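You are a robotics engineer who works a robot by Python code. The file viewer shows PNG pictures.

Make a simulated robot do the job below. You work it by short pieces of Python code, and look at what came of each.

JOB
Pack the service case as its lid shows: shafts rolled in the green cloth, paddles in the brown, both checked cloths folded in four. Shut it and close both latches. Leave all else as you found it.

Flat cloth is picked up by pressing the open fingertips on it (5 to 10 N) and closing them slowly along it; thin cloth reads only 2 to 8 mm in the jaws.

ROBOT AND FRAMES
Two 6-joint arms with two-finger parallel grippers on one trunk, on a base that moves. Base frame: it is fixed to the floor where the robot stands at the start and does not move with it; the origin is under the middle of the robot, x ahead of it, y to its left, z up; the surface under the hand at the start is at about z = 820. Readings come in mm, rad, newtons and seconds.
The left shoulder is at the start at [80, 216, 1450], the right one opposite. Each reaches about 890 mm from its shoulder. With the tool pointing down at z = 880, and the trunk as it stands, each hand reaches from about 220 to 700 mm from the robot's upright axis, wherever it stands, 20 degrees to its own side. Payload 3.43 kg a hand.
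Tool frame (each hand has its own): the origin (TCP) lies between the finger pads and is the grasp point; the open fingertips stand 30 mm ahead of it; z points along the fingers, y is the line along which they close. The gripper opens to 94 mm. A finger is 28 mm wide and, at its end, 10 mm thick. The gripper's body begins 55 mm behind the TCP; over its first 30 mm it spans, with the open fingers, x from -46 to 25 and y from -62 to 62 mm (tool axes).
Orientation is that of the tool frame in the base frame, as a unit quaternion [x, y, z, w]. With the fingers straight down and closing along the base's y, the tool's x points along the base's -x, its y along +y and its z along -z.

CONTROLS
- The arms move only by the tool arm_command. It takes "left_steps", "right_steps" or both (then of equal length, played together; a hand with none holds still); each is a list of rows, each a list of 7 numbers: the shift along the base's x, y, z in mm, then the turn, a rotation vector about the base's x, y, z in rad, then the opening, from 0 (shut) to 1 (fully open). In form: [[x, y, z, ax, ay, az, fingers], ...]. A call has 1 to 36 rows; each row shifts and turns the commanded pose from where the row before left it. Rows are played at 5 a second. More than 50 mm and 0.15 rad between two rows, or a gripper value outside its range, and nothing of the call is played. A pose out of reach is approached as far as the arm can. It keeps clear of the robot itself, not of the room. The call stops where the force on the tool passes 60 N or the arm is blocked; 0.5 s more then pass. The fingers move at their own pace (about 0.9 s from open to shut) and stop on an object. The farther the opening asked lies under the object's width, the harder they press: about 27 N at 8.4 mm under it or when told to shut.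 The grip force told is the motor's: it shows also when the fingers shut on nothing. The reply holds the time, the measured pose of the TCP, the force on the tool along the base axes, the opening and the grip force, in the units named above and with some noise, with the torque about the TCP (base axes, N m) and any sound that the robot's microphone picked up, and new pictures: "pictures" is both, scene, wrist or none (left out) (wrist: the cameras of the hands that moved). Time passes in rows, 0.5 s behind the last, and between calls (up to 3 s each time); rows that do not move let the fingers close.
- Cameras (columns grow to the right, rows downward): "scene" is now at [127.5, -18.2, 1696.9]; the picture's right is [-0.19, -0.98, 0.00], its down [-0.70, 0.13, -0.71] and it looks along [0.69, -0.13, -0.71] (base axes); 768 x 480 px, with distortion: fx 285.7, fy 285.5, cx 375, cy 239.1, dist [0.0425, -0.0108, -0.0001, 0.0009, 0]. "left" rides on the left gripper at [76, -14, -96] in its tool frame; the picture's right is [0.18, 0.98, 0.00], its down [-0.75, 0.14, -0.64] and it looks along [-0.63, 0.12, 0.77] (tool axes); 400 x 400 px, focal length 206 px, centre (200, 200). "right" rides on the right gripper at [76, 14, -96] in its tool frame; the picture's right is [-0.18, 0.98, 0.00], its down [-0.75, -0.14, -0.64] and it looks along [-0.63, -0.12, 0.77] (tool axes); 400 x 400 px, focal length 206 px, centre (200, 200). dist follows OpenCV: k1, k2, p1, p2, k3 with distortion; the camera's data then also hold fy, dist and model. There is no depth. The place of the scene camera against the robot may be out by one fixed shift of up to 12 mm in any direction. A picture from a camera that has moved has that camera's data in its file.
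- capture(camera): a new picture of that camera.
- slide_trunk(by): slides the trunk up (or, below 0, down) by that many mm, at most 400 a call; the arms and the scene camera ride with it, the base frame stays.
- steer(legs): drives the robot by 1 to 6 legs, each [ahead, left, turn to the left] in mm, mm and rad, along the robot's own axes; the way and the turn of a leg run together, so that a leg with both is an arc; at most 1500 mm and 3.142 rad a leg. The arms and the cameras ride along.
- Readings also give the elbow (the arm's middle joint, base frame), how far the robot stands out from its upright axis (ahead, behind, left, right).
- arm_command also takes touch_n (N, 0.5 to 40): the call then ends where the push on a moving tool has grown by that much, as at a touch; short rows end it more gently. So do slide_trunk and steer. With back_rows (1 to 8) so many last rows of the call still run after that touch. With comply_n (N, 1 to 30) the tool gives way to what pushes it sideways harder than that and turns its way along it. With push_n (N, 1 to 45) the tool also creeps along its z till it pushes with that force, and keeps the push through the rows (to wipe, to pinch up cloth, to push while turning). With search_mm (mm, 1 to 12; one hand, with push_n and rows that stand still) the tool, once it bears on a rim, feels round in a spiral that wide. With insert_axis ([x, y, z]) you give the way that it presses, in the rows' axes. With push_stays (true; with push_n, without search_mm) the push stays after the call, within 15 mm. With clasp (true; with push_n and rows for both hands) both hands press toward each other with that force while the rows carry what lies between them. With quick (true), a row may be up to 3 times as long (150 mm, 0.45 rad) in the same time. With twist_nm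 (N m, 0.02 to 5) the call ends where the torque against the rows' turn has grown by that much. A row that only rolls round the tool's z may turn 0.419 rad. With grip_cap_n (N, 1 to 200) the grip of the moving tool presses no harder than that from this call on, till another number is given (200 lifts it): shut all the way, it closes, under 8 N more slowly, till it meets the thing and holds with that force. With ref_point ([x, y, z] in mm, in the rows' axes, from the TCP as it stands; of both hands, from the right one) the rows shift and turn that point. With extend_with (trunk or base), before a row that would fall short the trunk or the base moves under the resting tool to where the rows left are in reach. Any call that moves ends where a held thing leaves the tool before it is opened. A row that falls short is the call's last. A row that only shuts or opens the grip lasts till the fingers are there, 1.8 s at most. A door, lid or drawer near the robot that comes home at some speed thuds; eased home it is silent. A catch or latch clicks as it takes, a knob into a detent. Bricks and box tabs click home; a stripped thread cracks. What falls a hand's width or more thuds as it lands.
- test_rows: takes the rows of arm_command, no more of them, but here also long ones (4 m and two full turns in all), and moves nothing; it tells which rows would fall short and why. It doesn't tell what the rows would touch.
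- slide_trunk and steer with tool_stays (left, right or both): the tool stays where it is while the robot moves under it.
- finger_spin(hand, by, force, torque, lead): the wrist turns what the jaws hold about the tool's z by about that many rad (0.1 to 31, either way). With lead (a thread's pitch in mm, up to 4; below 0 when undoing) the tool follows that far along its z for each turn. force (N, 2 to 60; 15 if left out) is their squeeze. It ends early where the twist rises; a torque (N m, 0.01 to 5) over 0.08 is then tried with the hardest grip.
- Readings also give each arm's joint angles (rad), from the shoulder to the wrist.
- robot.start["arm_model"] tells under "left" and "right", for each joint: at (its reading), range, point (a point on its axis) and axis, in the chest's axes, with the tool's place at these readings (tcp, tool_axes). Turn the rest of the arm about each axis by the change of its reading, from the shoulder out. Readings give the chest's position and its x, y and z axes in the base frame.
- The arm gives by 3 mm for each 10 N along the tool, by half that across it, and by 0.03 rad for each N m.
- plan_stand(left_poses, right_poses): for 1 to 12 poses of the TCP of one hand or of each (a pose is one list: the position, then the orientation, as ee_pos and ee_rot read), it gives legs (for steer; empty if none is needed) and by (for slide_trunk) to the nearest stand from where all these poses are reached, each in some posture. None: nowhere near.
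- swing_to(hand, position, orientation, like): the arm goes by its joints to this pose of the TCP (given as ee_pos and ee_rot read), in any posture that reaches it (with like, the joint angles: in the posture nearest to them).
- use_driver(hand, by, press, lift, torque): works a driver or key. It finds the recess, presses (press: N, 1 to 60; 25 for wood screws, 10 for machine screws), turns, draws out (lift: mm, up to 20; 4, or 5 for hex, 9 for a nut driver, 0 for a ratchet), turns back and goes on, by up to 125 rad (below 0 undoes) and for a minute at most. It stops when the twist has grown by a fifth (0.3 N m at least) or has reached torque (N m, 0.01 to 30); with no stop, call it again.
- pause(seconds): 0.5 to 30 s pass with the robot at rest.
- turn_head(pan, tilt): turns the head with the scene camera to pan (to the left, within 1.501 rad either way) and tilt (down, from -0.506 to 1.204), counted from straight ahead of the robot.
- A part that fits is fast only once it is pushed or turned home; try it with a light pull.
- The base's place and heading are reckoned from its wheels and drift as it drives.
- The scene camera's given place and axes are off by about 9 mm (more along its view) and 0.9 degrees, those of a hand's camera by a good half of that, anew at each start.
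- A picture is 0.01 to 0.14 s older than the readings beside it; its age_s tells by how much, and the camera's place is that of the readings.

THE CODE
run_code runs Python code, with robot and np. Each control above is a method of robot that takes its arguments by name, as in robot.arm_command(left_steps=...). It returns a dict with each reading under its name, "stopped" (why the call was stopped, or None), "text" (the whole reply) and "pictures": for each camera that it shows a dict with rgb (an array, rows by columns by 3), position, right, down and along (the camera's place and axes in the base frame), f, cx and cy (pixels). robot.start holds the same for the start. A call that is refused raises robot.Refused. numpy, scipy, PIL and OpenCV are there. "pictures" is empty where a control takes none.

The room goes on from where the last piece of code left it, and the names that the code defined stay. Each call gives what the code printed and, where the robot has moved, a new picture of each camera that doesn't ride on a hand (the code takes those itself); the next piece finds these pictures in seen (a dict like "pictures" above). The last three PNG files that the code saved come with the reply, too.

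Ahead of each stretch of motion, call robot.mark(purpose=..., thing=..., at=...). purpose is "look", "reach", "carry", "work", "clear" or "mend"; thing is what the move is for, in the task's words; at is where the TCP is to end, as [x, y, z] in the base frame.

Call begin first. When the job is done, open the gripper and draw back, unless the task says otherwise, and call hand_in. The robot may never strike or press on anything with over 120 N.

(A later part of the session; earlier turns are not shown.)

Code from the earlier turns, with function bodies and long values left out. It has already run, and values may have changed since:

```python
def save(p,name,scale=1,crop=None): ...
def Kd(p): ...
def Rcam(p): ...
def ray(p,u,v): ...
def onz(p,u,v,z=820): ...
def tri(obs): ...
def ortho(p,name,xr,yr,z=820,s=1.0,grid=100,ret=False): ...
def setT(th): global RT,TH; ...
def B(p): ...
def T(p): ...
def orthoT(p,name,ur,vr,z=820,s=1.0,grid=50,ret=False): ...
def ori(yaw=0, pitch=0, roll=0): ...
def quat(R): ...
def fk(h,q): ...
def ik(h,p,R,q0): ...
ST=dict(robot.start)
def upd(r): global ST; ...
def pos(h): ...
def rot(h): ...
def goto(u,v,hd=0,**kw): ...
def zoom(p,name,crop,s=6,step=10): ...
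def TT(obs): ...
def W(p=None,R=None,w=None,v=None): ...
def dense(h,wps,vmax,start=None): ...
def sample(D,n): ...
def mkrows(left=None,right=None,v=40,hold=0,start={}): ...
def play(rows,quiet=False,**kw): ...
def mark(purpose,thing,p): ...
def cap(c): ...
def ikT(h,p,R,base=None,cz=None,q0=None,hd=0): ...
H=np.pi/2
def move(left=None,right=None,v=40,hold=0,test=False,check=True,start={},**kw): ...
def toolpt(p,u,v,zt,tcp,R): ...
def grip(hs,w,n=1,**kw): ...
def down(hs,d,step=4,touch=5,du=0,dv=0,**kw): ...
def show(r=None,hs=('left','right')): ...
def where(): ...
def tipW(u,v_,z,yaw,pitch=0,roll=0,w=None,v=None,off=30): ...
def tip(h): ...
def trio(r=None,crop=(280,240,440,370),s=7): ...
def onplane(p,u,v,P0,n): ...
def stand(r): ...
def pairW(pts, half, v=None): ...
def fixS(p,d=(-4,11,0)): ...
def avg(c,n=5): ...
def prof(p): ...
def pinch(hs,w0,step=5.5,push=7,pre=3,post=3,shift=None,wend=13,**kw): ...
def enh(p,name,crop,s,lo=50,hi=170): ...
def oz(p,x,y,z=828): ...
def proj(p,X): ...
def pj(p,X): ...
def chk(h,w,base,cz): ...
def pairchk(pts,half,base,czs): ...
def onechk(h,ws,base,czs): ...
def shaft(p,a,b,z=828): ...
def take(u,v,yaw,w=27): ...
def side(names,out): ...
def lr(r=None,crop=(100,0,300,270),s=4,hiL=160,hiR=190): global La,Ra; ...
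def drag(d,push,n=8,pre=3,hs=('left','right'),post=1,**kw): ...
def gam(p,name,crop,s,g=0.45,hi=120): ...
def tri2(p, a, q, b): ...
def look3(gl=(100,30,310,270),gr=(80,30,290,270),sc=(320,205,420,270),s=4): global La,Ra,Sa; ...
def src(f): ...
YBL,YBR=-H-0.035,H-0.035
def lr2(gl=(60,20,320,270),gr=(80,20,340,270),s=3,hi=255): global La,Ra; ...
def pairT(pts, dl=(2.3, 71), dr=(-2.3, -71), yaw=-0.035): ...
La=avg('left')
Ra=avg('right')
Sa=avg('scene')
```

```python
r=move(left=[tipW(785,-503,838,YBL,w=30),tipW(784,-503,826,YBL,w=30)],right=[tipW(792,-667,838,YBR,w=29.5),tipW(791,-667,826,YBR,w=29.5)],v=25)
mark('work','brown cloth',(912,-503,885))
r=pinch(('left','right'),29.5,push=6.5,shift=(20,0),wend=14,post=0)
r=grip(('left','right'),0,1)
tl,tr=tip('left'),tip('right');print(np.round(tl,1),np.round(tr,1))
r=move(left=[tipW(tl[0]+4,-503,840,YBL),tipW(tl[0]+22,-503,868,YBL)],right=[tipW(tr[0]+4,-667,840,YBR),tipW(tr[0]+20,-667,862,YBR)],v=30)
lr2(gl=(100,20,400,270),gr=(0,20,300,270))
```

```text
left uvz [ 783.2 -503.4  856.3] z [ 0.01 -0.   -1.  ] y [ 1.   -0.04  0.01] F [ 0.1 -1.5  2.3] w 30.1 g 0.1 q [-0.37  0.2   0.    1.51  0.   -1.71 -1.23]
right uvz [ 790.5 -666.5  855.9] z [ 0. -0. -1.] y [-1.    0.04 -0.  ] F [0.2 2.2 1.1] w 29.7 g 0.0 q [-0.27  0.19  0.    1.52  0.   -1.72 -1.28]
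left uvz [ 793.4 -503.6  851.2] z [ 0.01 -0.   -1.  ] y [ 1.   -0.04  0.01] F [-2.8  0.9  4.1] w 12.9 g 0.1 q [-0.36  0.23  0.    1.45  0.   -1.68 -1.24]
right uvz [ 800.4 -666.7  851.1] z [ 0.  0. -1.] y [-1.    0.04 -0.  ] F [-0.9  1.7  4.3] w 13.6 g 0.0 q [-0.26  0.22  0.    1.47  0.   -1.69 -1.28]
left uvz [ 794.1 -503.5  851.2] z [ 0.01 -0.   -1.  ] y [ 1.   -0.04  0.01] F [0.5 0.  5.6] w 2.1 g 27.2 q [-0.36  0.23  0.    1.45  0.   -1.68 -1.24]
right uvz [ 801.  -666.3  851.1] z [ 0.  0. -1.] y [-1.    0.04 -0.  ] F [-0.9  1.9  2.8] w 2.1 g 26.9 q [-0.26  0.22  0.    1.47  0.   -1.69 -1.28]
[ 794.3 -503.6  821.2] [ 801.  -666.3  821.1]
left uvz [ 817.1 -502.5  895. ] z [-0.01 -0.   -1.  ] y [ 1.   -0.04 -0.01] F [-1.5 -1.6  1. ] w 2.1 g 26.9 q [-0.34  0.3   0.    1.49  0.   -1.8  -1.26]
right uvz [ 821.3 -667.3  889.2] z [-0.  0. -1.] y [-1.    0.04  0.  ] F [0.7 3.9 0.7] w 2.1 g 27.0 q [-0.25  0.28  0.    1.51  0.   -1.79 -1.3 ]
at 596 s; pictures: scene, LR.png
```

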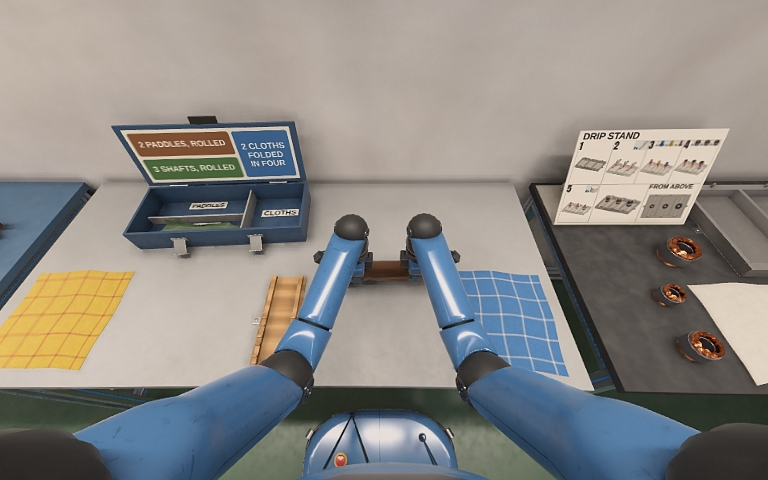

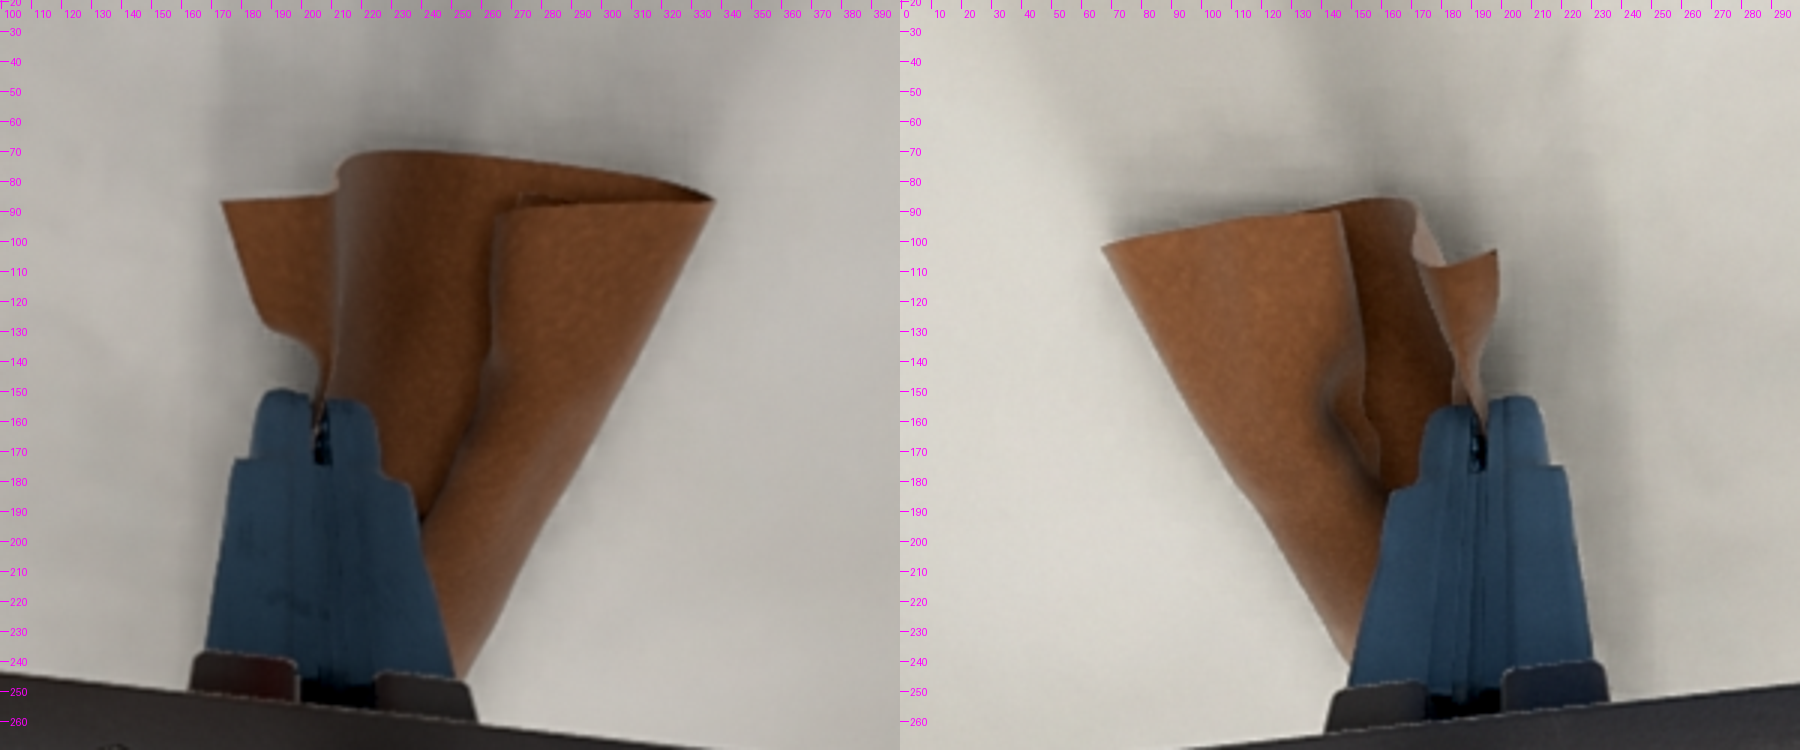

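```python
r=move(left=[tipW(840,-503,886,YBL),tipW(865,-503,892,YBL),tipW(890,-503,886,YBL),tipW(906,-503,870,YBL),tipW(911,-503,857,YBL)],
       right=[tipW(840,-667,878,YBR),tipW(862,-667,882,YBR),tipW(885,-667,877,YBR),tipW(900,-667,864,YBR),tipW(905,-667,852,YBR)],v=22)
lr2(gl=(60,20,300,270),gr=(100,20,340,270))
Sa=avg('scene');enh(Sa,'S.png',(320,235,450,320),8,0,220)
```

```text
left uvz [ 909.5 -503.3  887.8] z [ 0.    0.01 -1.  ] y [ 1.   -0.03  0.  ] F [1.4 0.7 1.2] w 2.1 g 27.1 q [-0.29  0.59  0.    1.02 -0.01 -1.61 -1.31]
right uvz [ 904.7 -667.2  882.7] z [-0.   -0.01 -1.  ] y [-1.    0.04  0.  ] F [-0.1  3.9 -0.1] w 2.1 g 26.7 q [-0.22  0.54  0.    1.08 -0.   -1.62 -1.33]
at 598 s; pictures: scene, LR.png, S.png
```

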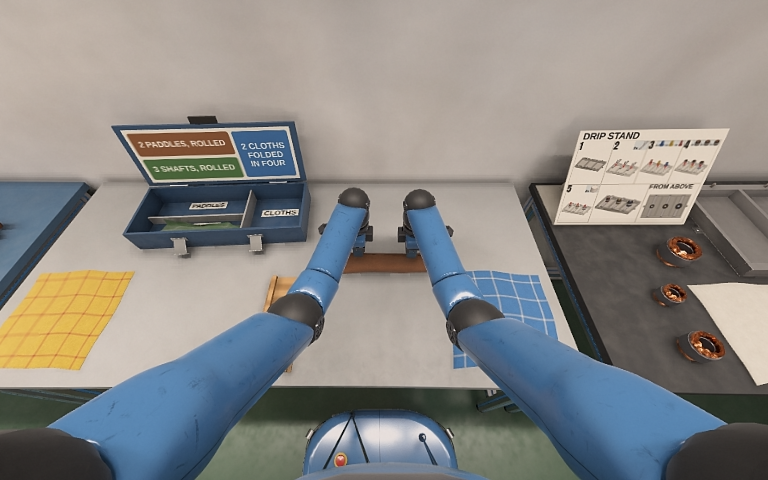

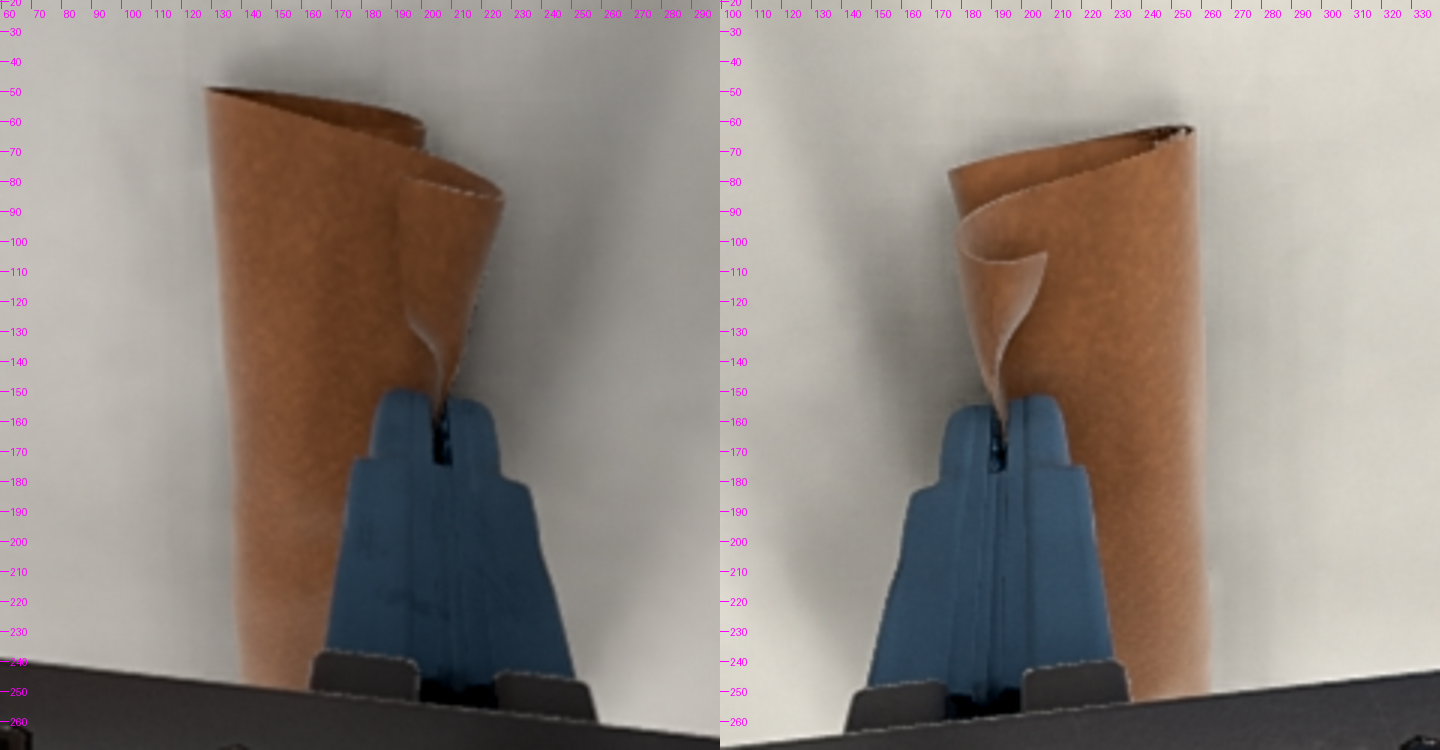

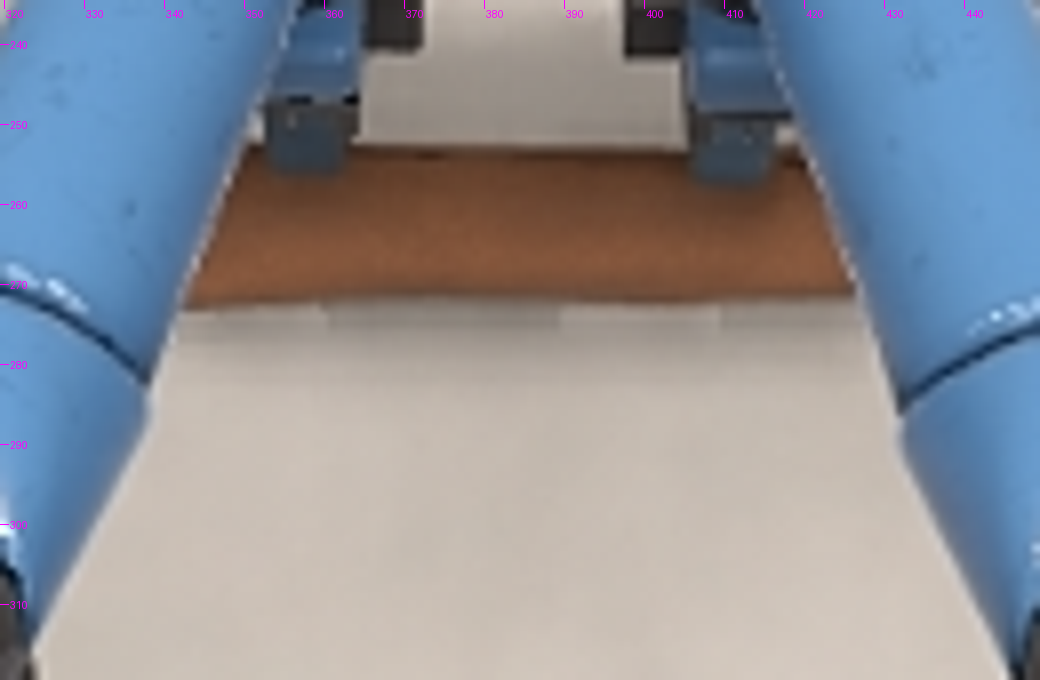

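```python
r=move(left=[tipW(915,-503,852,YBL),tipW(921,-503,850,YBL,0,w=14),tipW(930,-503,847,YBL,0,w=22)],
       right=[tipW(909,-667,848,YBR),tipW(915,-667,846,YBR,0,w=14),tipW(925,-667,844,YBR,0,w=22)],v=6)
mark('reach','brown cloth',(883,-514,857))
r=move(left=[tipW(930,-504,876,YBL,0,w=30),tipW(890,-514,880,YBL,0,w=66)],
       right=[tipW(925,-666,876,YBR,0,w=30),tipW(886,-657,880,YBR,0,w=66)],v=30)
lr2(gl=(100,0,340,270),gr=(60,0,300,270))
Sa=avg('scene');enh(Sa,'S.png',(320,235,450,320),8,0,220)
```

```text
left uvz [ 930.3 -502.7  876.3] z [-0.   -0.01 -1.  ] y [ 1.   -0.04 -0.  ] F [-1.2 -1.   2.3] w 22.0 g 0.1 q [-0.27  0.67  0.    0.83  0.   -1.5  -1.33]
right uvz [ 924.6 -667.6  873.2] z [ 0.  0. -1.] y [-1.    0.04 -0.  ] F [0.4 2.  1. ] w 23.1 g 0.2 q [-0.2   0.61  0.    0.93  0.   -1.54 -1.34]
left uvz [ 889.8 -514.5  910.6] z [ 0.  0. -1.] y [ 1.   -0.03  0.  ] F [0.2 1.  0.7] w 66.1 g 0.1 q [-0.32  0.53  0.    1.19 -0.   -1.71 -1.28]
right uvz [ 885.9 -656.2  910.6] z [-0.   -0.01 -1.  ] y [-1.    0.04  0.  ] F [0.4 2.2 0.1] w 65.8 g 0.0 q [-0.24  0.48  0.    1.26 -0.   -1.74 -1.3 ]
at 601 s; pictures: scene, LR.png, S.png
```

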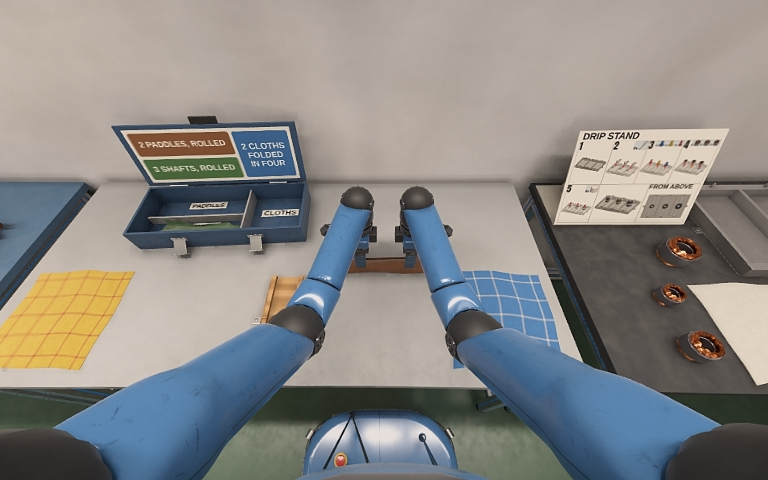

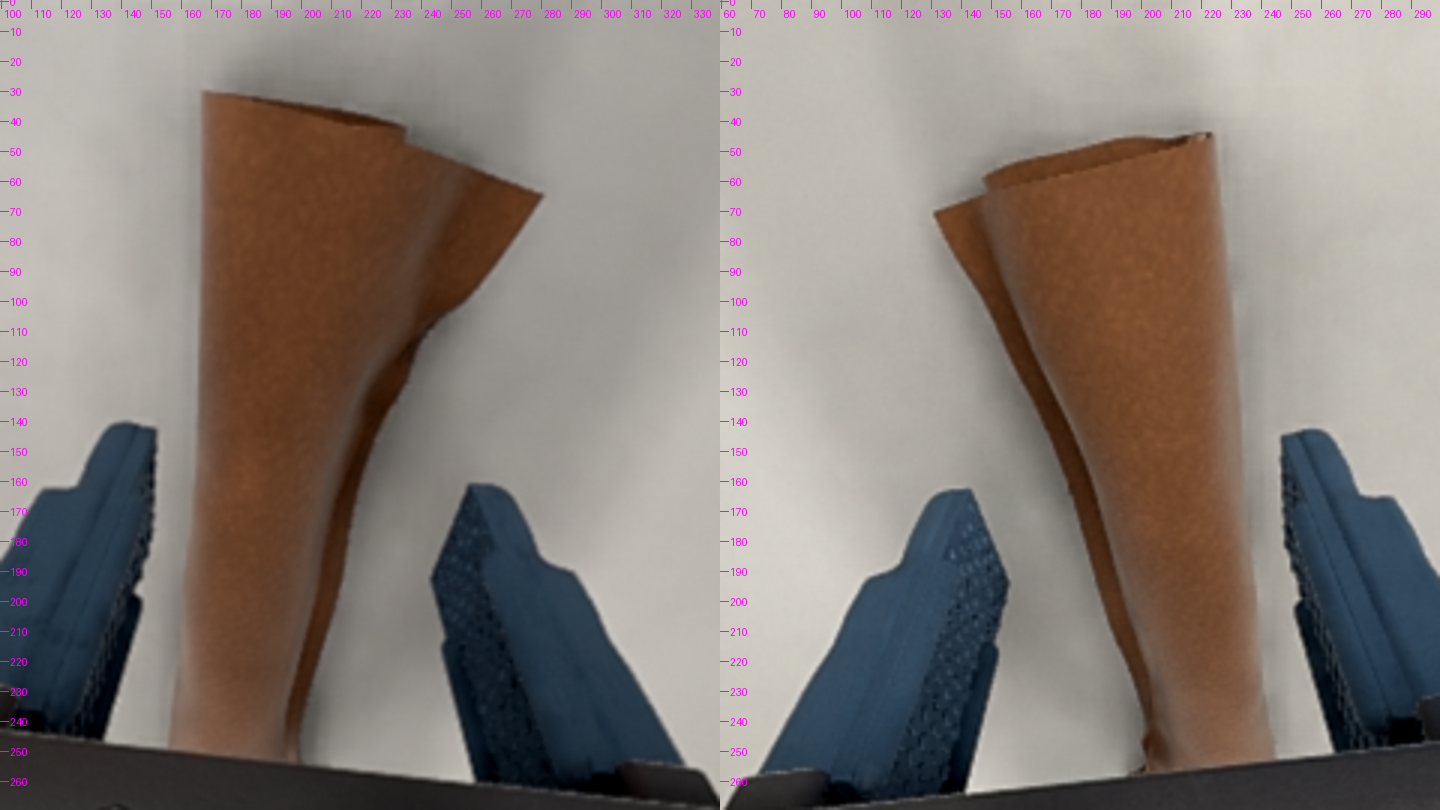

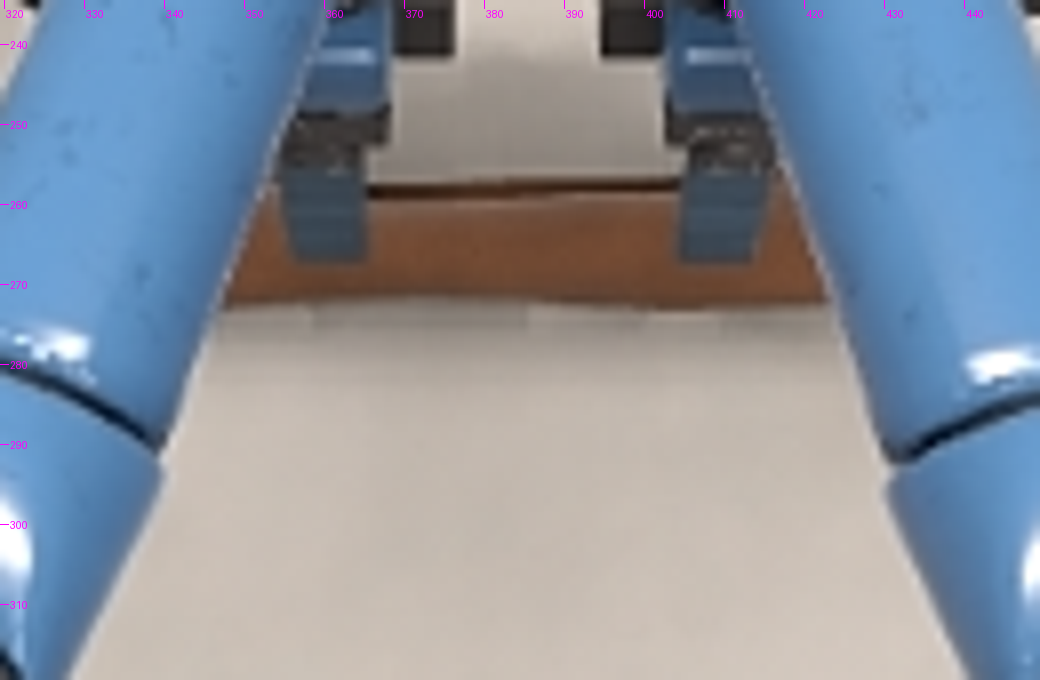

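```python
print('L',[np.round(oz(La,*q),1).tolist() for q in [(167,31,832),(165,140,838),(162,200,838),(233,42,835),(219,135,842),(227,135,832),(206,180,842),(213,180,832)]])
print('R',[np.round(oz(Ra,*q),1).tolist() for q in [(224,45,832),(233,140,836),(238,200,836),(148,60,835),(178,140,840),(170,140,830),(192,180,840),(183,180,830)]])
```

```text
L [[856.8, -442.3, 832.0], [859.7, -515.2, 838.0], [859.8, -583.1, 838.0], [900.8, -441.1, 835.0], [904.1, -502.2, 842.0], [912.7, -505.0, 832.0], [901.3, -548.0, 842.0], [909.8, -553.5, 832.0]]
R [[855.6, -720.0, 832.0], [857.8, -652.7, 836.0], [860.5, -583.4, 836.0], [908.8, -723.5, 835.0], [903.9, -664.7, 840.0], [913.1, -662.3, 830.0], [902.2, -622.2, 840.0], [913.3, -617.7, 830.0]]
at 601 s; pictures: none, as the robot has not moved
```

```python
r=move(left=[tipW(885,-514,855,YBL,w=64),tipW(884,-514,838,YBL,w=58,v=7),tipW(881,-514,824.5,YBL,w=50,v=5)],
       right=[tipW(882.5,-657,855,YBR,w=64),tipW(882,-657,838,YBR,w=58,v=7),tipW(877.5,-657,824.5,YBR,w=52,v=5)],v=25,touch_n=7)
r=move(left=[tipW(879,-514,824.5,YBL,w=38)],right=[tipW(875,-657,824.5,YBR,w=42)],v=1)
r=grip(('left','right'),0,1)
mark('carry','brown cloth',(1125,137,865))
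r=move(left=[tipW(876,-514,852,YBL)],right=[tipW(872,-657,852,YBR)],v=18)
lr2(gl=(100,0,340,270),gr=(60,0,300,270))
```

```text
left uvz [ 881.5 -513.6  853.8] z [-0.  0. -1.] y [ 1.   -0.04 -0.  ] F [-0.3  1.1 -0.6] w 51.1 g 0.0 q [-0.32  0.51  0.    1.03 -0.   -1.55 -1.28]
right uvz [ 878.1 -657.3  854.3] z [-0.    0.01 -1.  ] y [-1.    0.04  0.  ] F [-1.  -0.5  0.2] w 52.8 g 0.0 q [-0.24  0.46  0.    1.12  0.01 -1.58 -1.31]
left uvz [ 879.1 -513.8  854.7] z [ 0.01 -0.   -1.  ] y [ 1.   -0.04  0.01] F [-0.4  0.8 -1.7] w 36.0 g 0.3 q [-0.32  0.5   0.    1.06  0.   -1.56 -1.28]
right uvz [ 875.  -657.3  854.2] z [ 0. -0. -1.] y [-1.    0.04 -0.  ] F [ 0.6  0.2 -0.1] w 39.9 g 0.8 q [-0.24  0.45  0.    1.14 -0.   -1.59 -1.3 ]
left uvz [ 879.  -514.   854.7] z [ 0. -0. -1.] y [ 1.   -0.04  0.  ] F [-1.2 -0.7  0.7] w 22.0 g 25.6 q [-0.32  0.5   0.    1.06  0.   -1.56 -1.28]
right uvz [ 874.5 -657.2  855.2] z [ 0. -0. -1.] y [-1.    0.03 -0.  ] F [-0.3 -1.2  0.9] w 28.0 g 26.5 q [-0.25  0.45  0.    1.15 -0.   -1.59 -1.3 ]
left uvz [ 875.5 -513.8  882.3] z [-0.  0. -1.] y [ 1.   -0.03 -0.  ] F [-1.1 -1.6 -1.2] w 22.0 g 25.6 q [-0.32  0.48  0.    1.17  0.   -1.66 -1.27]
right uvz [ 871.8 -657.   881.1] z [ 0. -0. -1.] y [-1.    0.03 -0.  ] F [ 0.1 -1.5 -1.1] w 28.0 g 27.0 q [-0.25  0.44  0.    1.25 -0.   -1.68 -1.3 ]
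at 609 s; pictures: scene, LR.png
```

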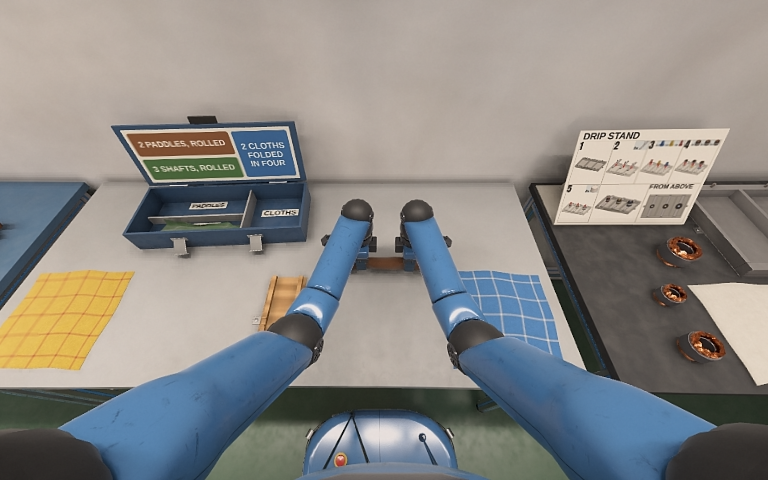

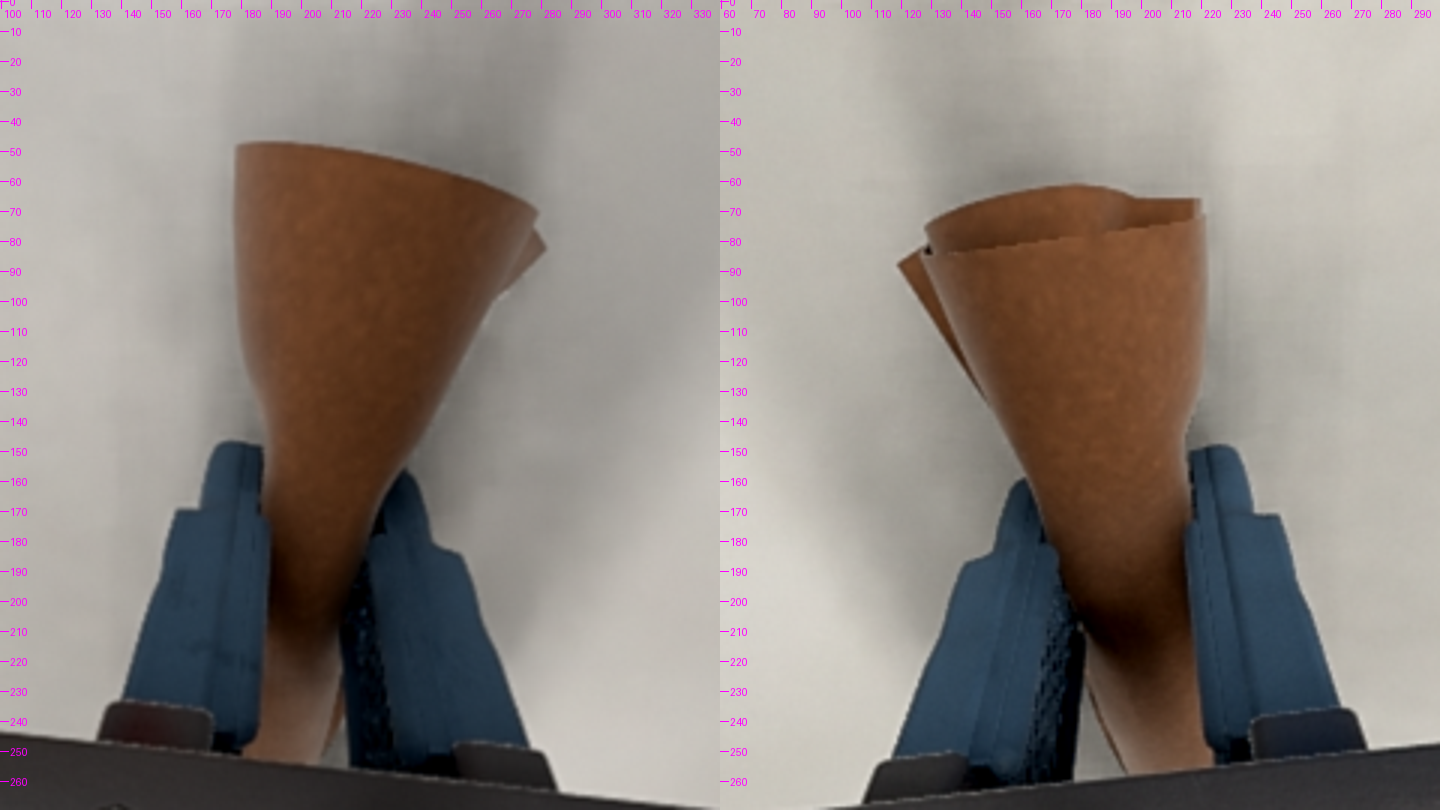

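```python
HALF=71.6
r=move(**pairW([(870,-580,900,-0.025,0.1),(868,-570,945,-0.012,0.22)],HALF),v=45)
r=goto(424,50,0.04)
where();show()
Sa=avg('scene');La=avg('left');Ra=avg('right')
orthoT(fixS(Sa,(-8,11,0)),'S.png',(900,1250),(-380,300),z=904,s=2)
enh(La,'L.png',(0,0,400,270),3,0,200);enh(Ra,'R.png',(0,0,400,270),3,0,220)
```

```text
left uvz [ 862.7 -498.5  973.9] z [ 0.21 -0.   -0.98] y [ 0.98 -0.01  0.21] F [-1.9  0.5 -1.4] w 22.0 g 25.5 q [-0.33  0.35  0.    1.66 -0.07 -1.8  -1.27]
right uvz [ 860.9 -641.9  974.1] z [ 0.22  0.   -0.98] y [-0.98  0.02 -0.22] F [-1.  -2.9 -0.4] w 28.0 g 27.1 q [-0.3   0.34  0.    1.68 -0.06 -1.81 -1.28]
base [424.  58.] 0.038 chest z 1400.5 t 633.8
left uvz [982.8 144.5 973.3] z [ 0.22  0.01 -0.98] y [0.98 0.03 0.22] F [-0.4 -1.  -0.8] w 22.0 g 25.3 q [-0.33  0.35  0.    1.66 -0.07 -1.8  -1.27]
right uvz [988.2   1.2 973.9] z [ 0.21  0.01 -0.98] y [-0.98 -0.03 -0.21] F [ 1.1 -1.4 -0.3] w 27.6 g 26.8 q [-0.3   0.34  0.    1.68 -0.06 -1.81 -1.28]
at 636 s; pictures: scene, S.png, L.png, R.png
```

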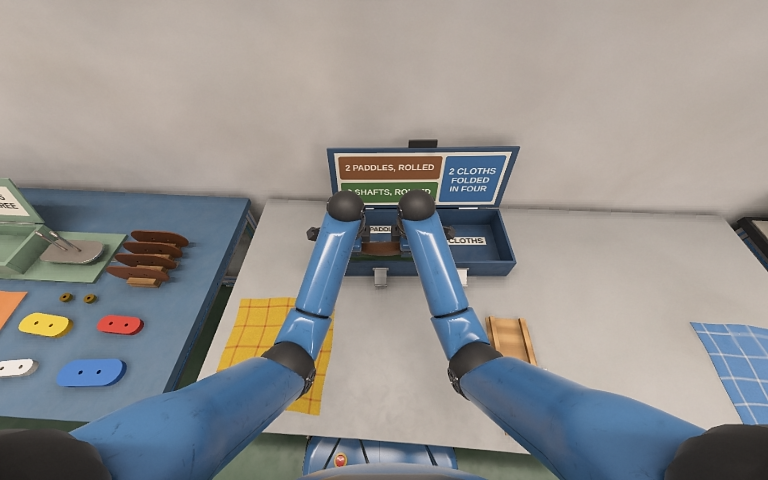

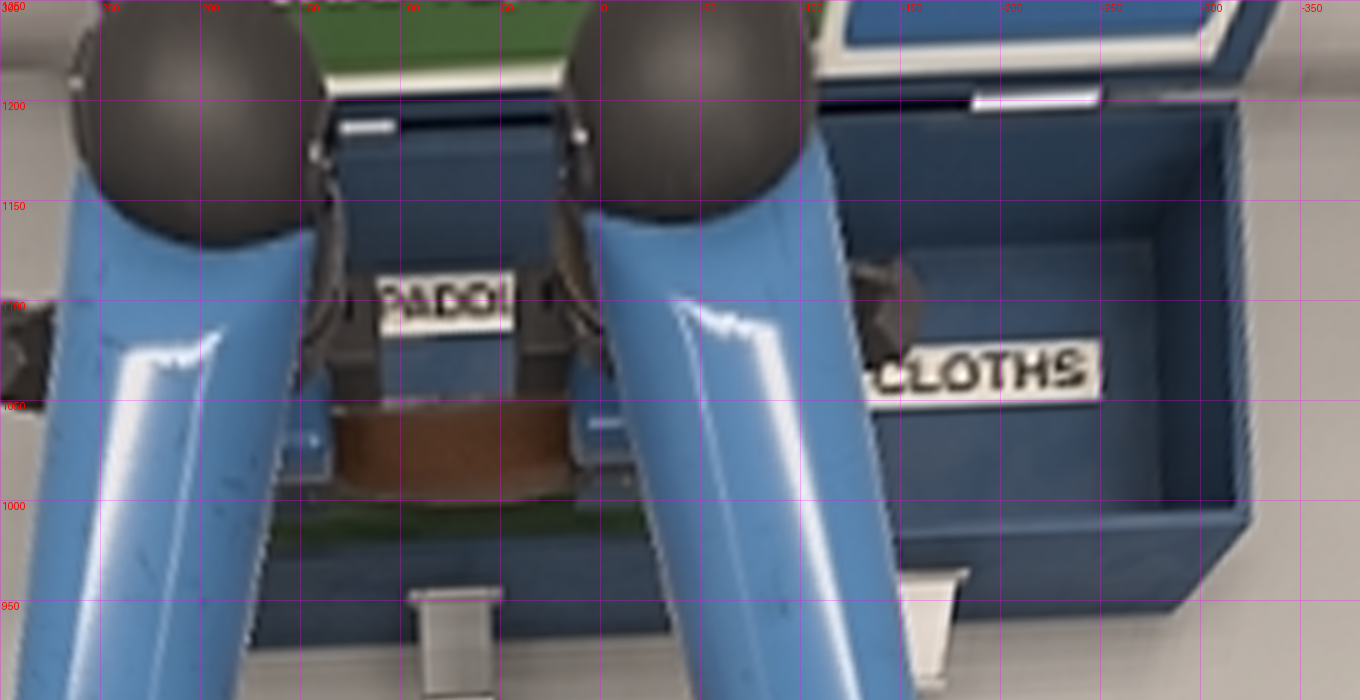

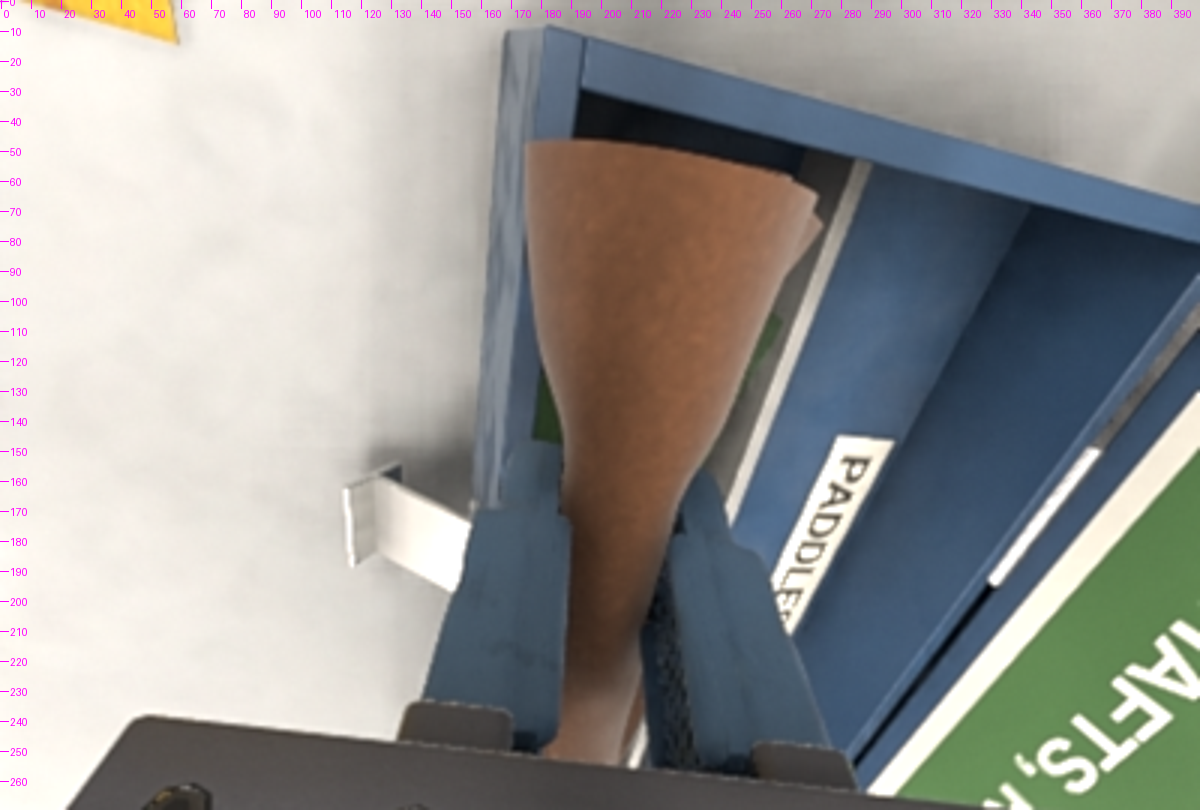

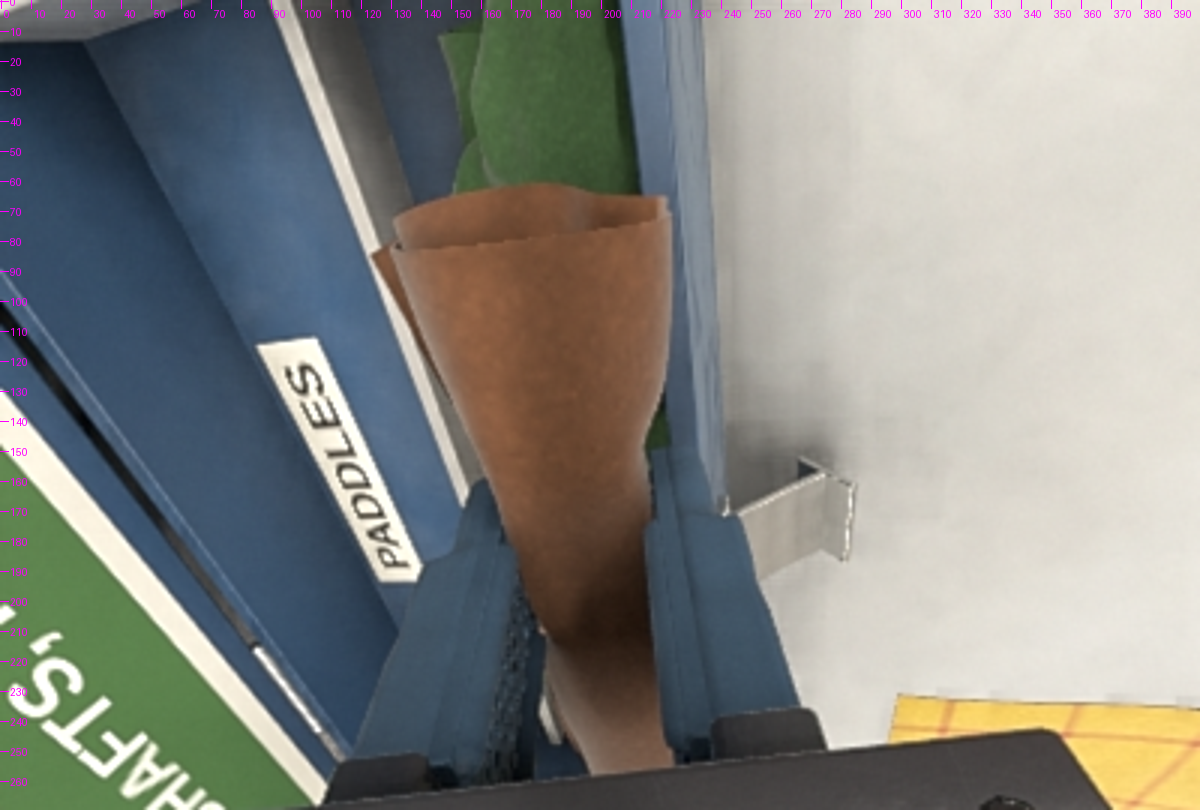

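```python
print('L',[np.round(oz(La,*q),1).tolist() for q in [(182,9,904),(194,30,904),(399,81,904),(288.5,54,861),(245,168,861),(342,69,826.5),(298,146,826.5),(278,145,826.5),(364,149,906)]])
print('R',[np.round(oz(Ra,*q),1).tolist() for q in [(95,3,861),(157,168,861),(28,13,826.5),(85,115,826.5),(133,205,826.5),(2,12,885),(208,10,904),(221,150,904),(223,10,904)]])
```

```text
L [[968.3, 226.6, 904.0], [977.1, 218.9, 904.0], [1161.1, 224.2, 904.0], [1073.7, 221.0, 861.0], [1077.6, 100.6, 861.0], [1170.7, 222.0, 826.5], [1169.5, 124.2, 826.5], [1136.1, 121.8, 826.5], [1178.4, 162.1, 906.0]]
R [[1083.7, -101.9, 861.0], [1078.1, 52.9, 861.0], [1183.6, -111.3, 826.5], [1176.9, -9.1, 826.5], [1171.2, 153.1, 826.5], [1151.2, -107.1, 885.0], [986.0, -82.2, 904.0], [986.1, 8.2, 904.0], [977.3, -80.8, 904.0]]
at 636 s; pictures: none, as the robot has not moved
```

```python
CY=0.035
r=move(**pairW([(1070,60,940,CY,0.27),(1118,54,905,CY,0.28),(1130,54,862,CY,0.27)],HALF),v=45)
lr2(gl=(60,0,340,270),gr=(60,0,340,270),hi=200)
```

```text
left uvz [1118.6  125.1  891.6] z [ 0.27  0.01 -0.96] y [0.96 0.03 0.27] F [-1.4 -0.6 -0.6] w 22.0 g 25.8 q [-0.3   0.76  0.    0.69 -0.09 -1.2  -1.25]
right uvz [1124.   -18.3  890.9] z [ 0.27  0.01 -0.96] y [-0.96 -0.03 -0.27] F [-1.2 -1.6 -0.6] w 28.0 g 26.5 q [-0.2   0.68  0.    0.84 -0.05 -1.25 -1.35]
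at 641 s; pictures: scene, LR.png
```

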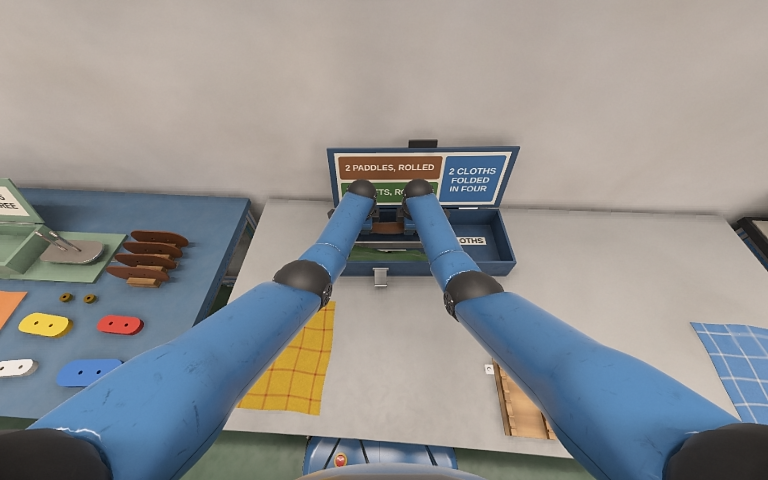

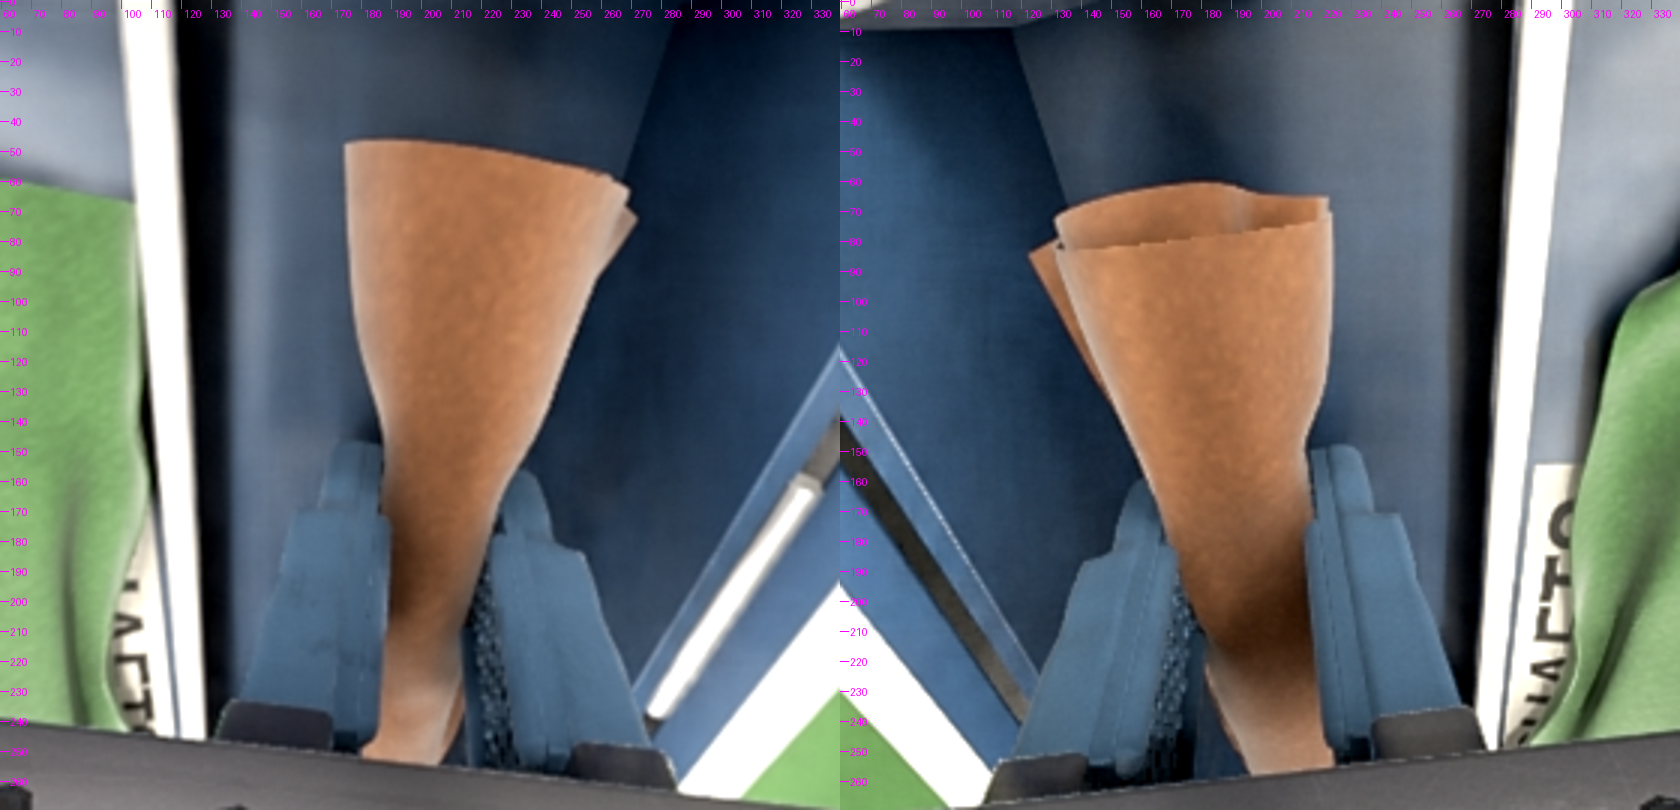

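```python
r=move(**pairW([(1130,54,845,CY,0.28),(1130,54,833.5,CY,0.28,None,4)],HALF),v=12,touch_n=6)
print(np.round(tip('left'),1),np.round(tip('right'),1))
lr2(gl=(60,0,340,270),gr=(60,0,340,270),hi=200)
```

```text
left uvz [1119.7  124.6  864.2] z [ 0.28  0.01 -0.96] y [0.96 0.03 0.28] F [-2.6  1.8  3.4] w 22.0 g 25.0 q [-0.3   0.82  0.    0.48 -0.09 -1.03 -1.24]
right uvz [1124.6  -18.7  864.8] z [ 0.27  0.   -0.96] y [-0.96 -0.04 -0.27] F [ 2.6 -2.5  1.5] w 28.0 g 26.8 q [-0.2   0.72  0.    0.68 -0.07 -1.13 -1.35]
[1128.1  124.8  835.4] [1132.8  -18.6  835.9]
at 648 s; pictures: scene, LR.png
```

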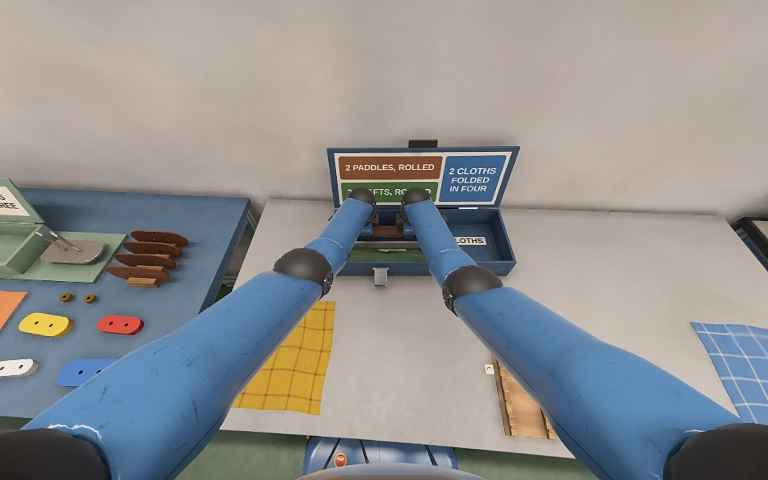

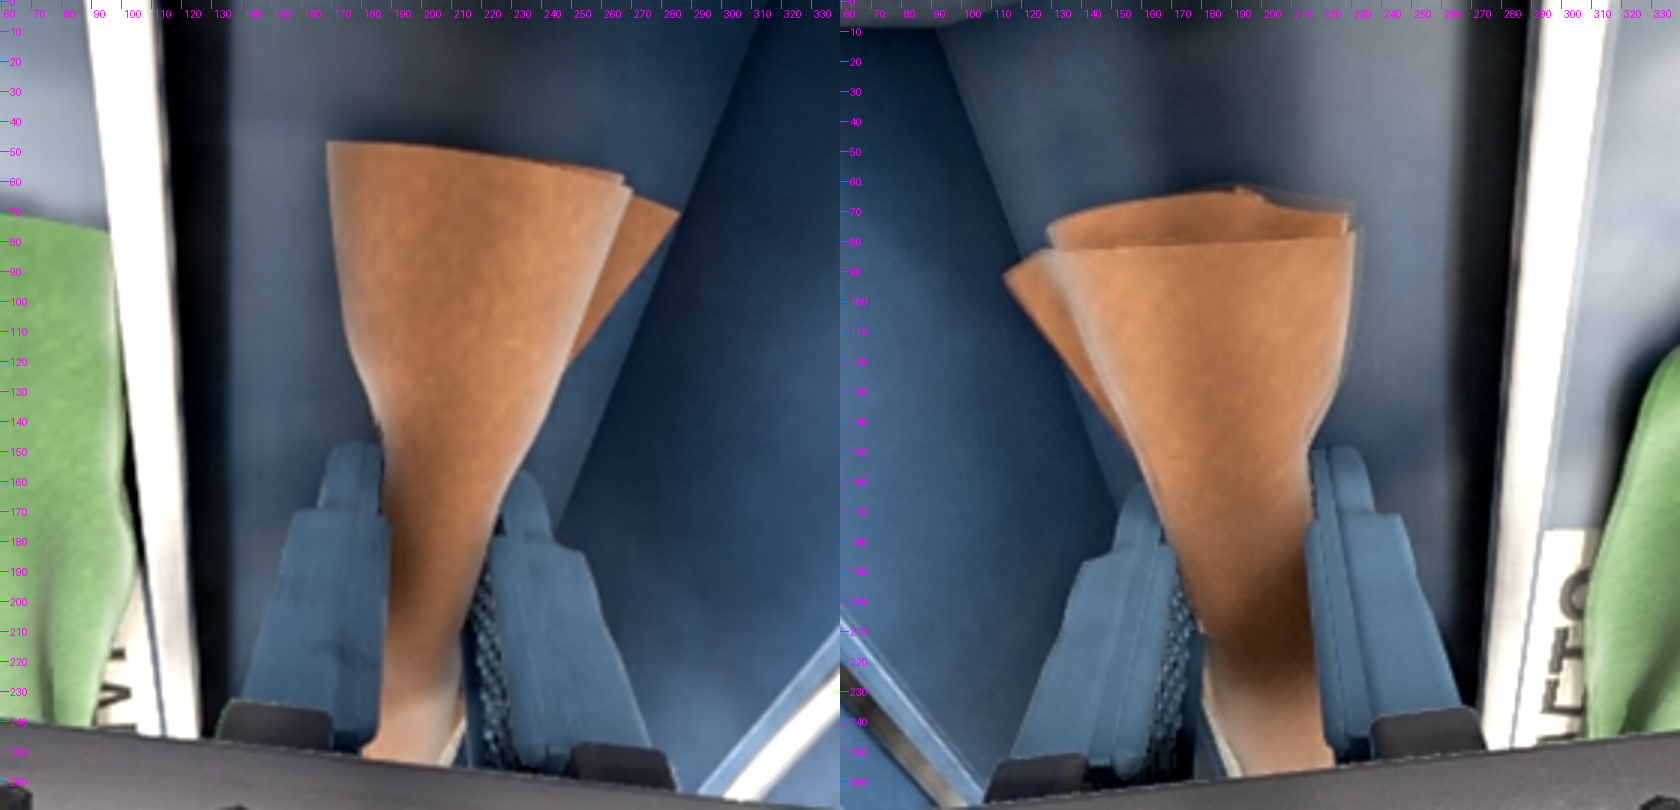

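```python
mark('clear','brown cloth',(1085,125,960))
r=move(left=[tipW(1128,125.5,838,-H+CY,0.28,w=34),tipW(1128,125.5,840,-H+CY,0.28,w=44)],
       right=[tipW(1132.5,-17.5,838,H+CY,0.28,w=38),tipW(1132.5,-17.5,840,H+CY,0.28,w=46)],v=1.5)
r=move(**pairW([(1120,54,880,CY,0.28,46),(1095,54,930,CY,0.25,40)],HALF),v=30)
look3(gl=(100,0,330,270),gr=(70,0,300,270),sc=(325,205,455,290))
print(ST['stands out'])
```

```text
left uvz [1121.9  125.5  868.9] z [ 0.28 -0.01 -0.96] y [0.96 0.03 0.28] F [ 0.4  2.2 -2.9] w 44.8 g 0.1 q [-0.3   0.8   0.    0.53 -0.08 -1.06 -1.25]
right uvz [1126.   -16.7  869. ] z [ 0.28  0.   -0.96] y [-0.96 -0.04 -0.28] F [-2.4  0.7 -0.9] w 46.2 g 0.1 q [-0.21  0.7   0.    0.72 -0.07 -1.15 -1.34]
left uvz [1084.   125.9  958.8] z [ 0.25  0.02 -0.97] y [0.97 0.04 0.25] F [ 0.9  0.9 -1.7] w 40.6 g 0.1 q [-0.32  0.61  0.    1.17 -0.09 -1.54 -1.26]
right uvz [1089.1  -18.   959. ] z [ 0.25  0.   -0.97] y [-0.97 -0.03 -0.25] F [ 0.4 -0.7 -1.2] w 40.2 g 0.1 q [-0.22  0.56  0.    1.26 -0.06 -1.57 -1.36]
[700.0, 400.0, 380.0, 380.0]
at 651 s; pictures: scene, LR.png, S.png
```

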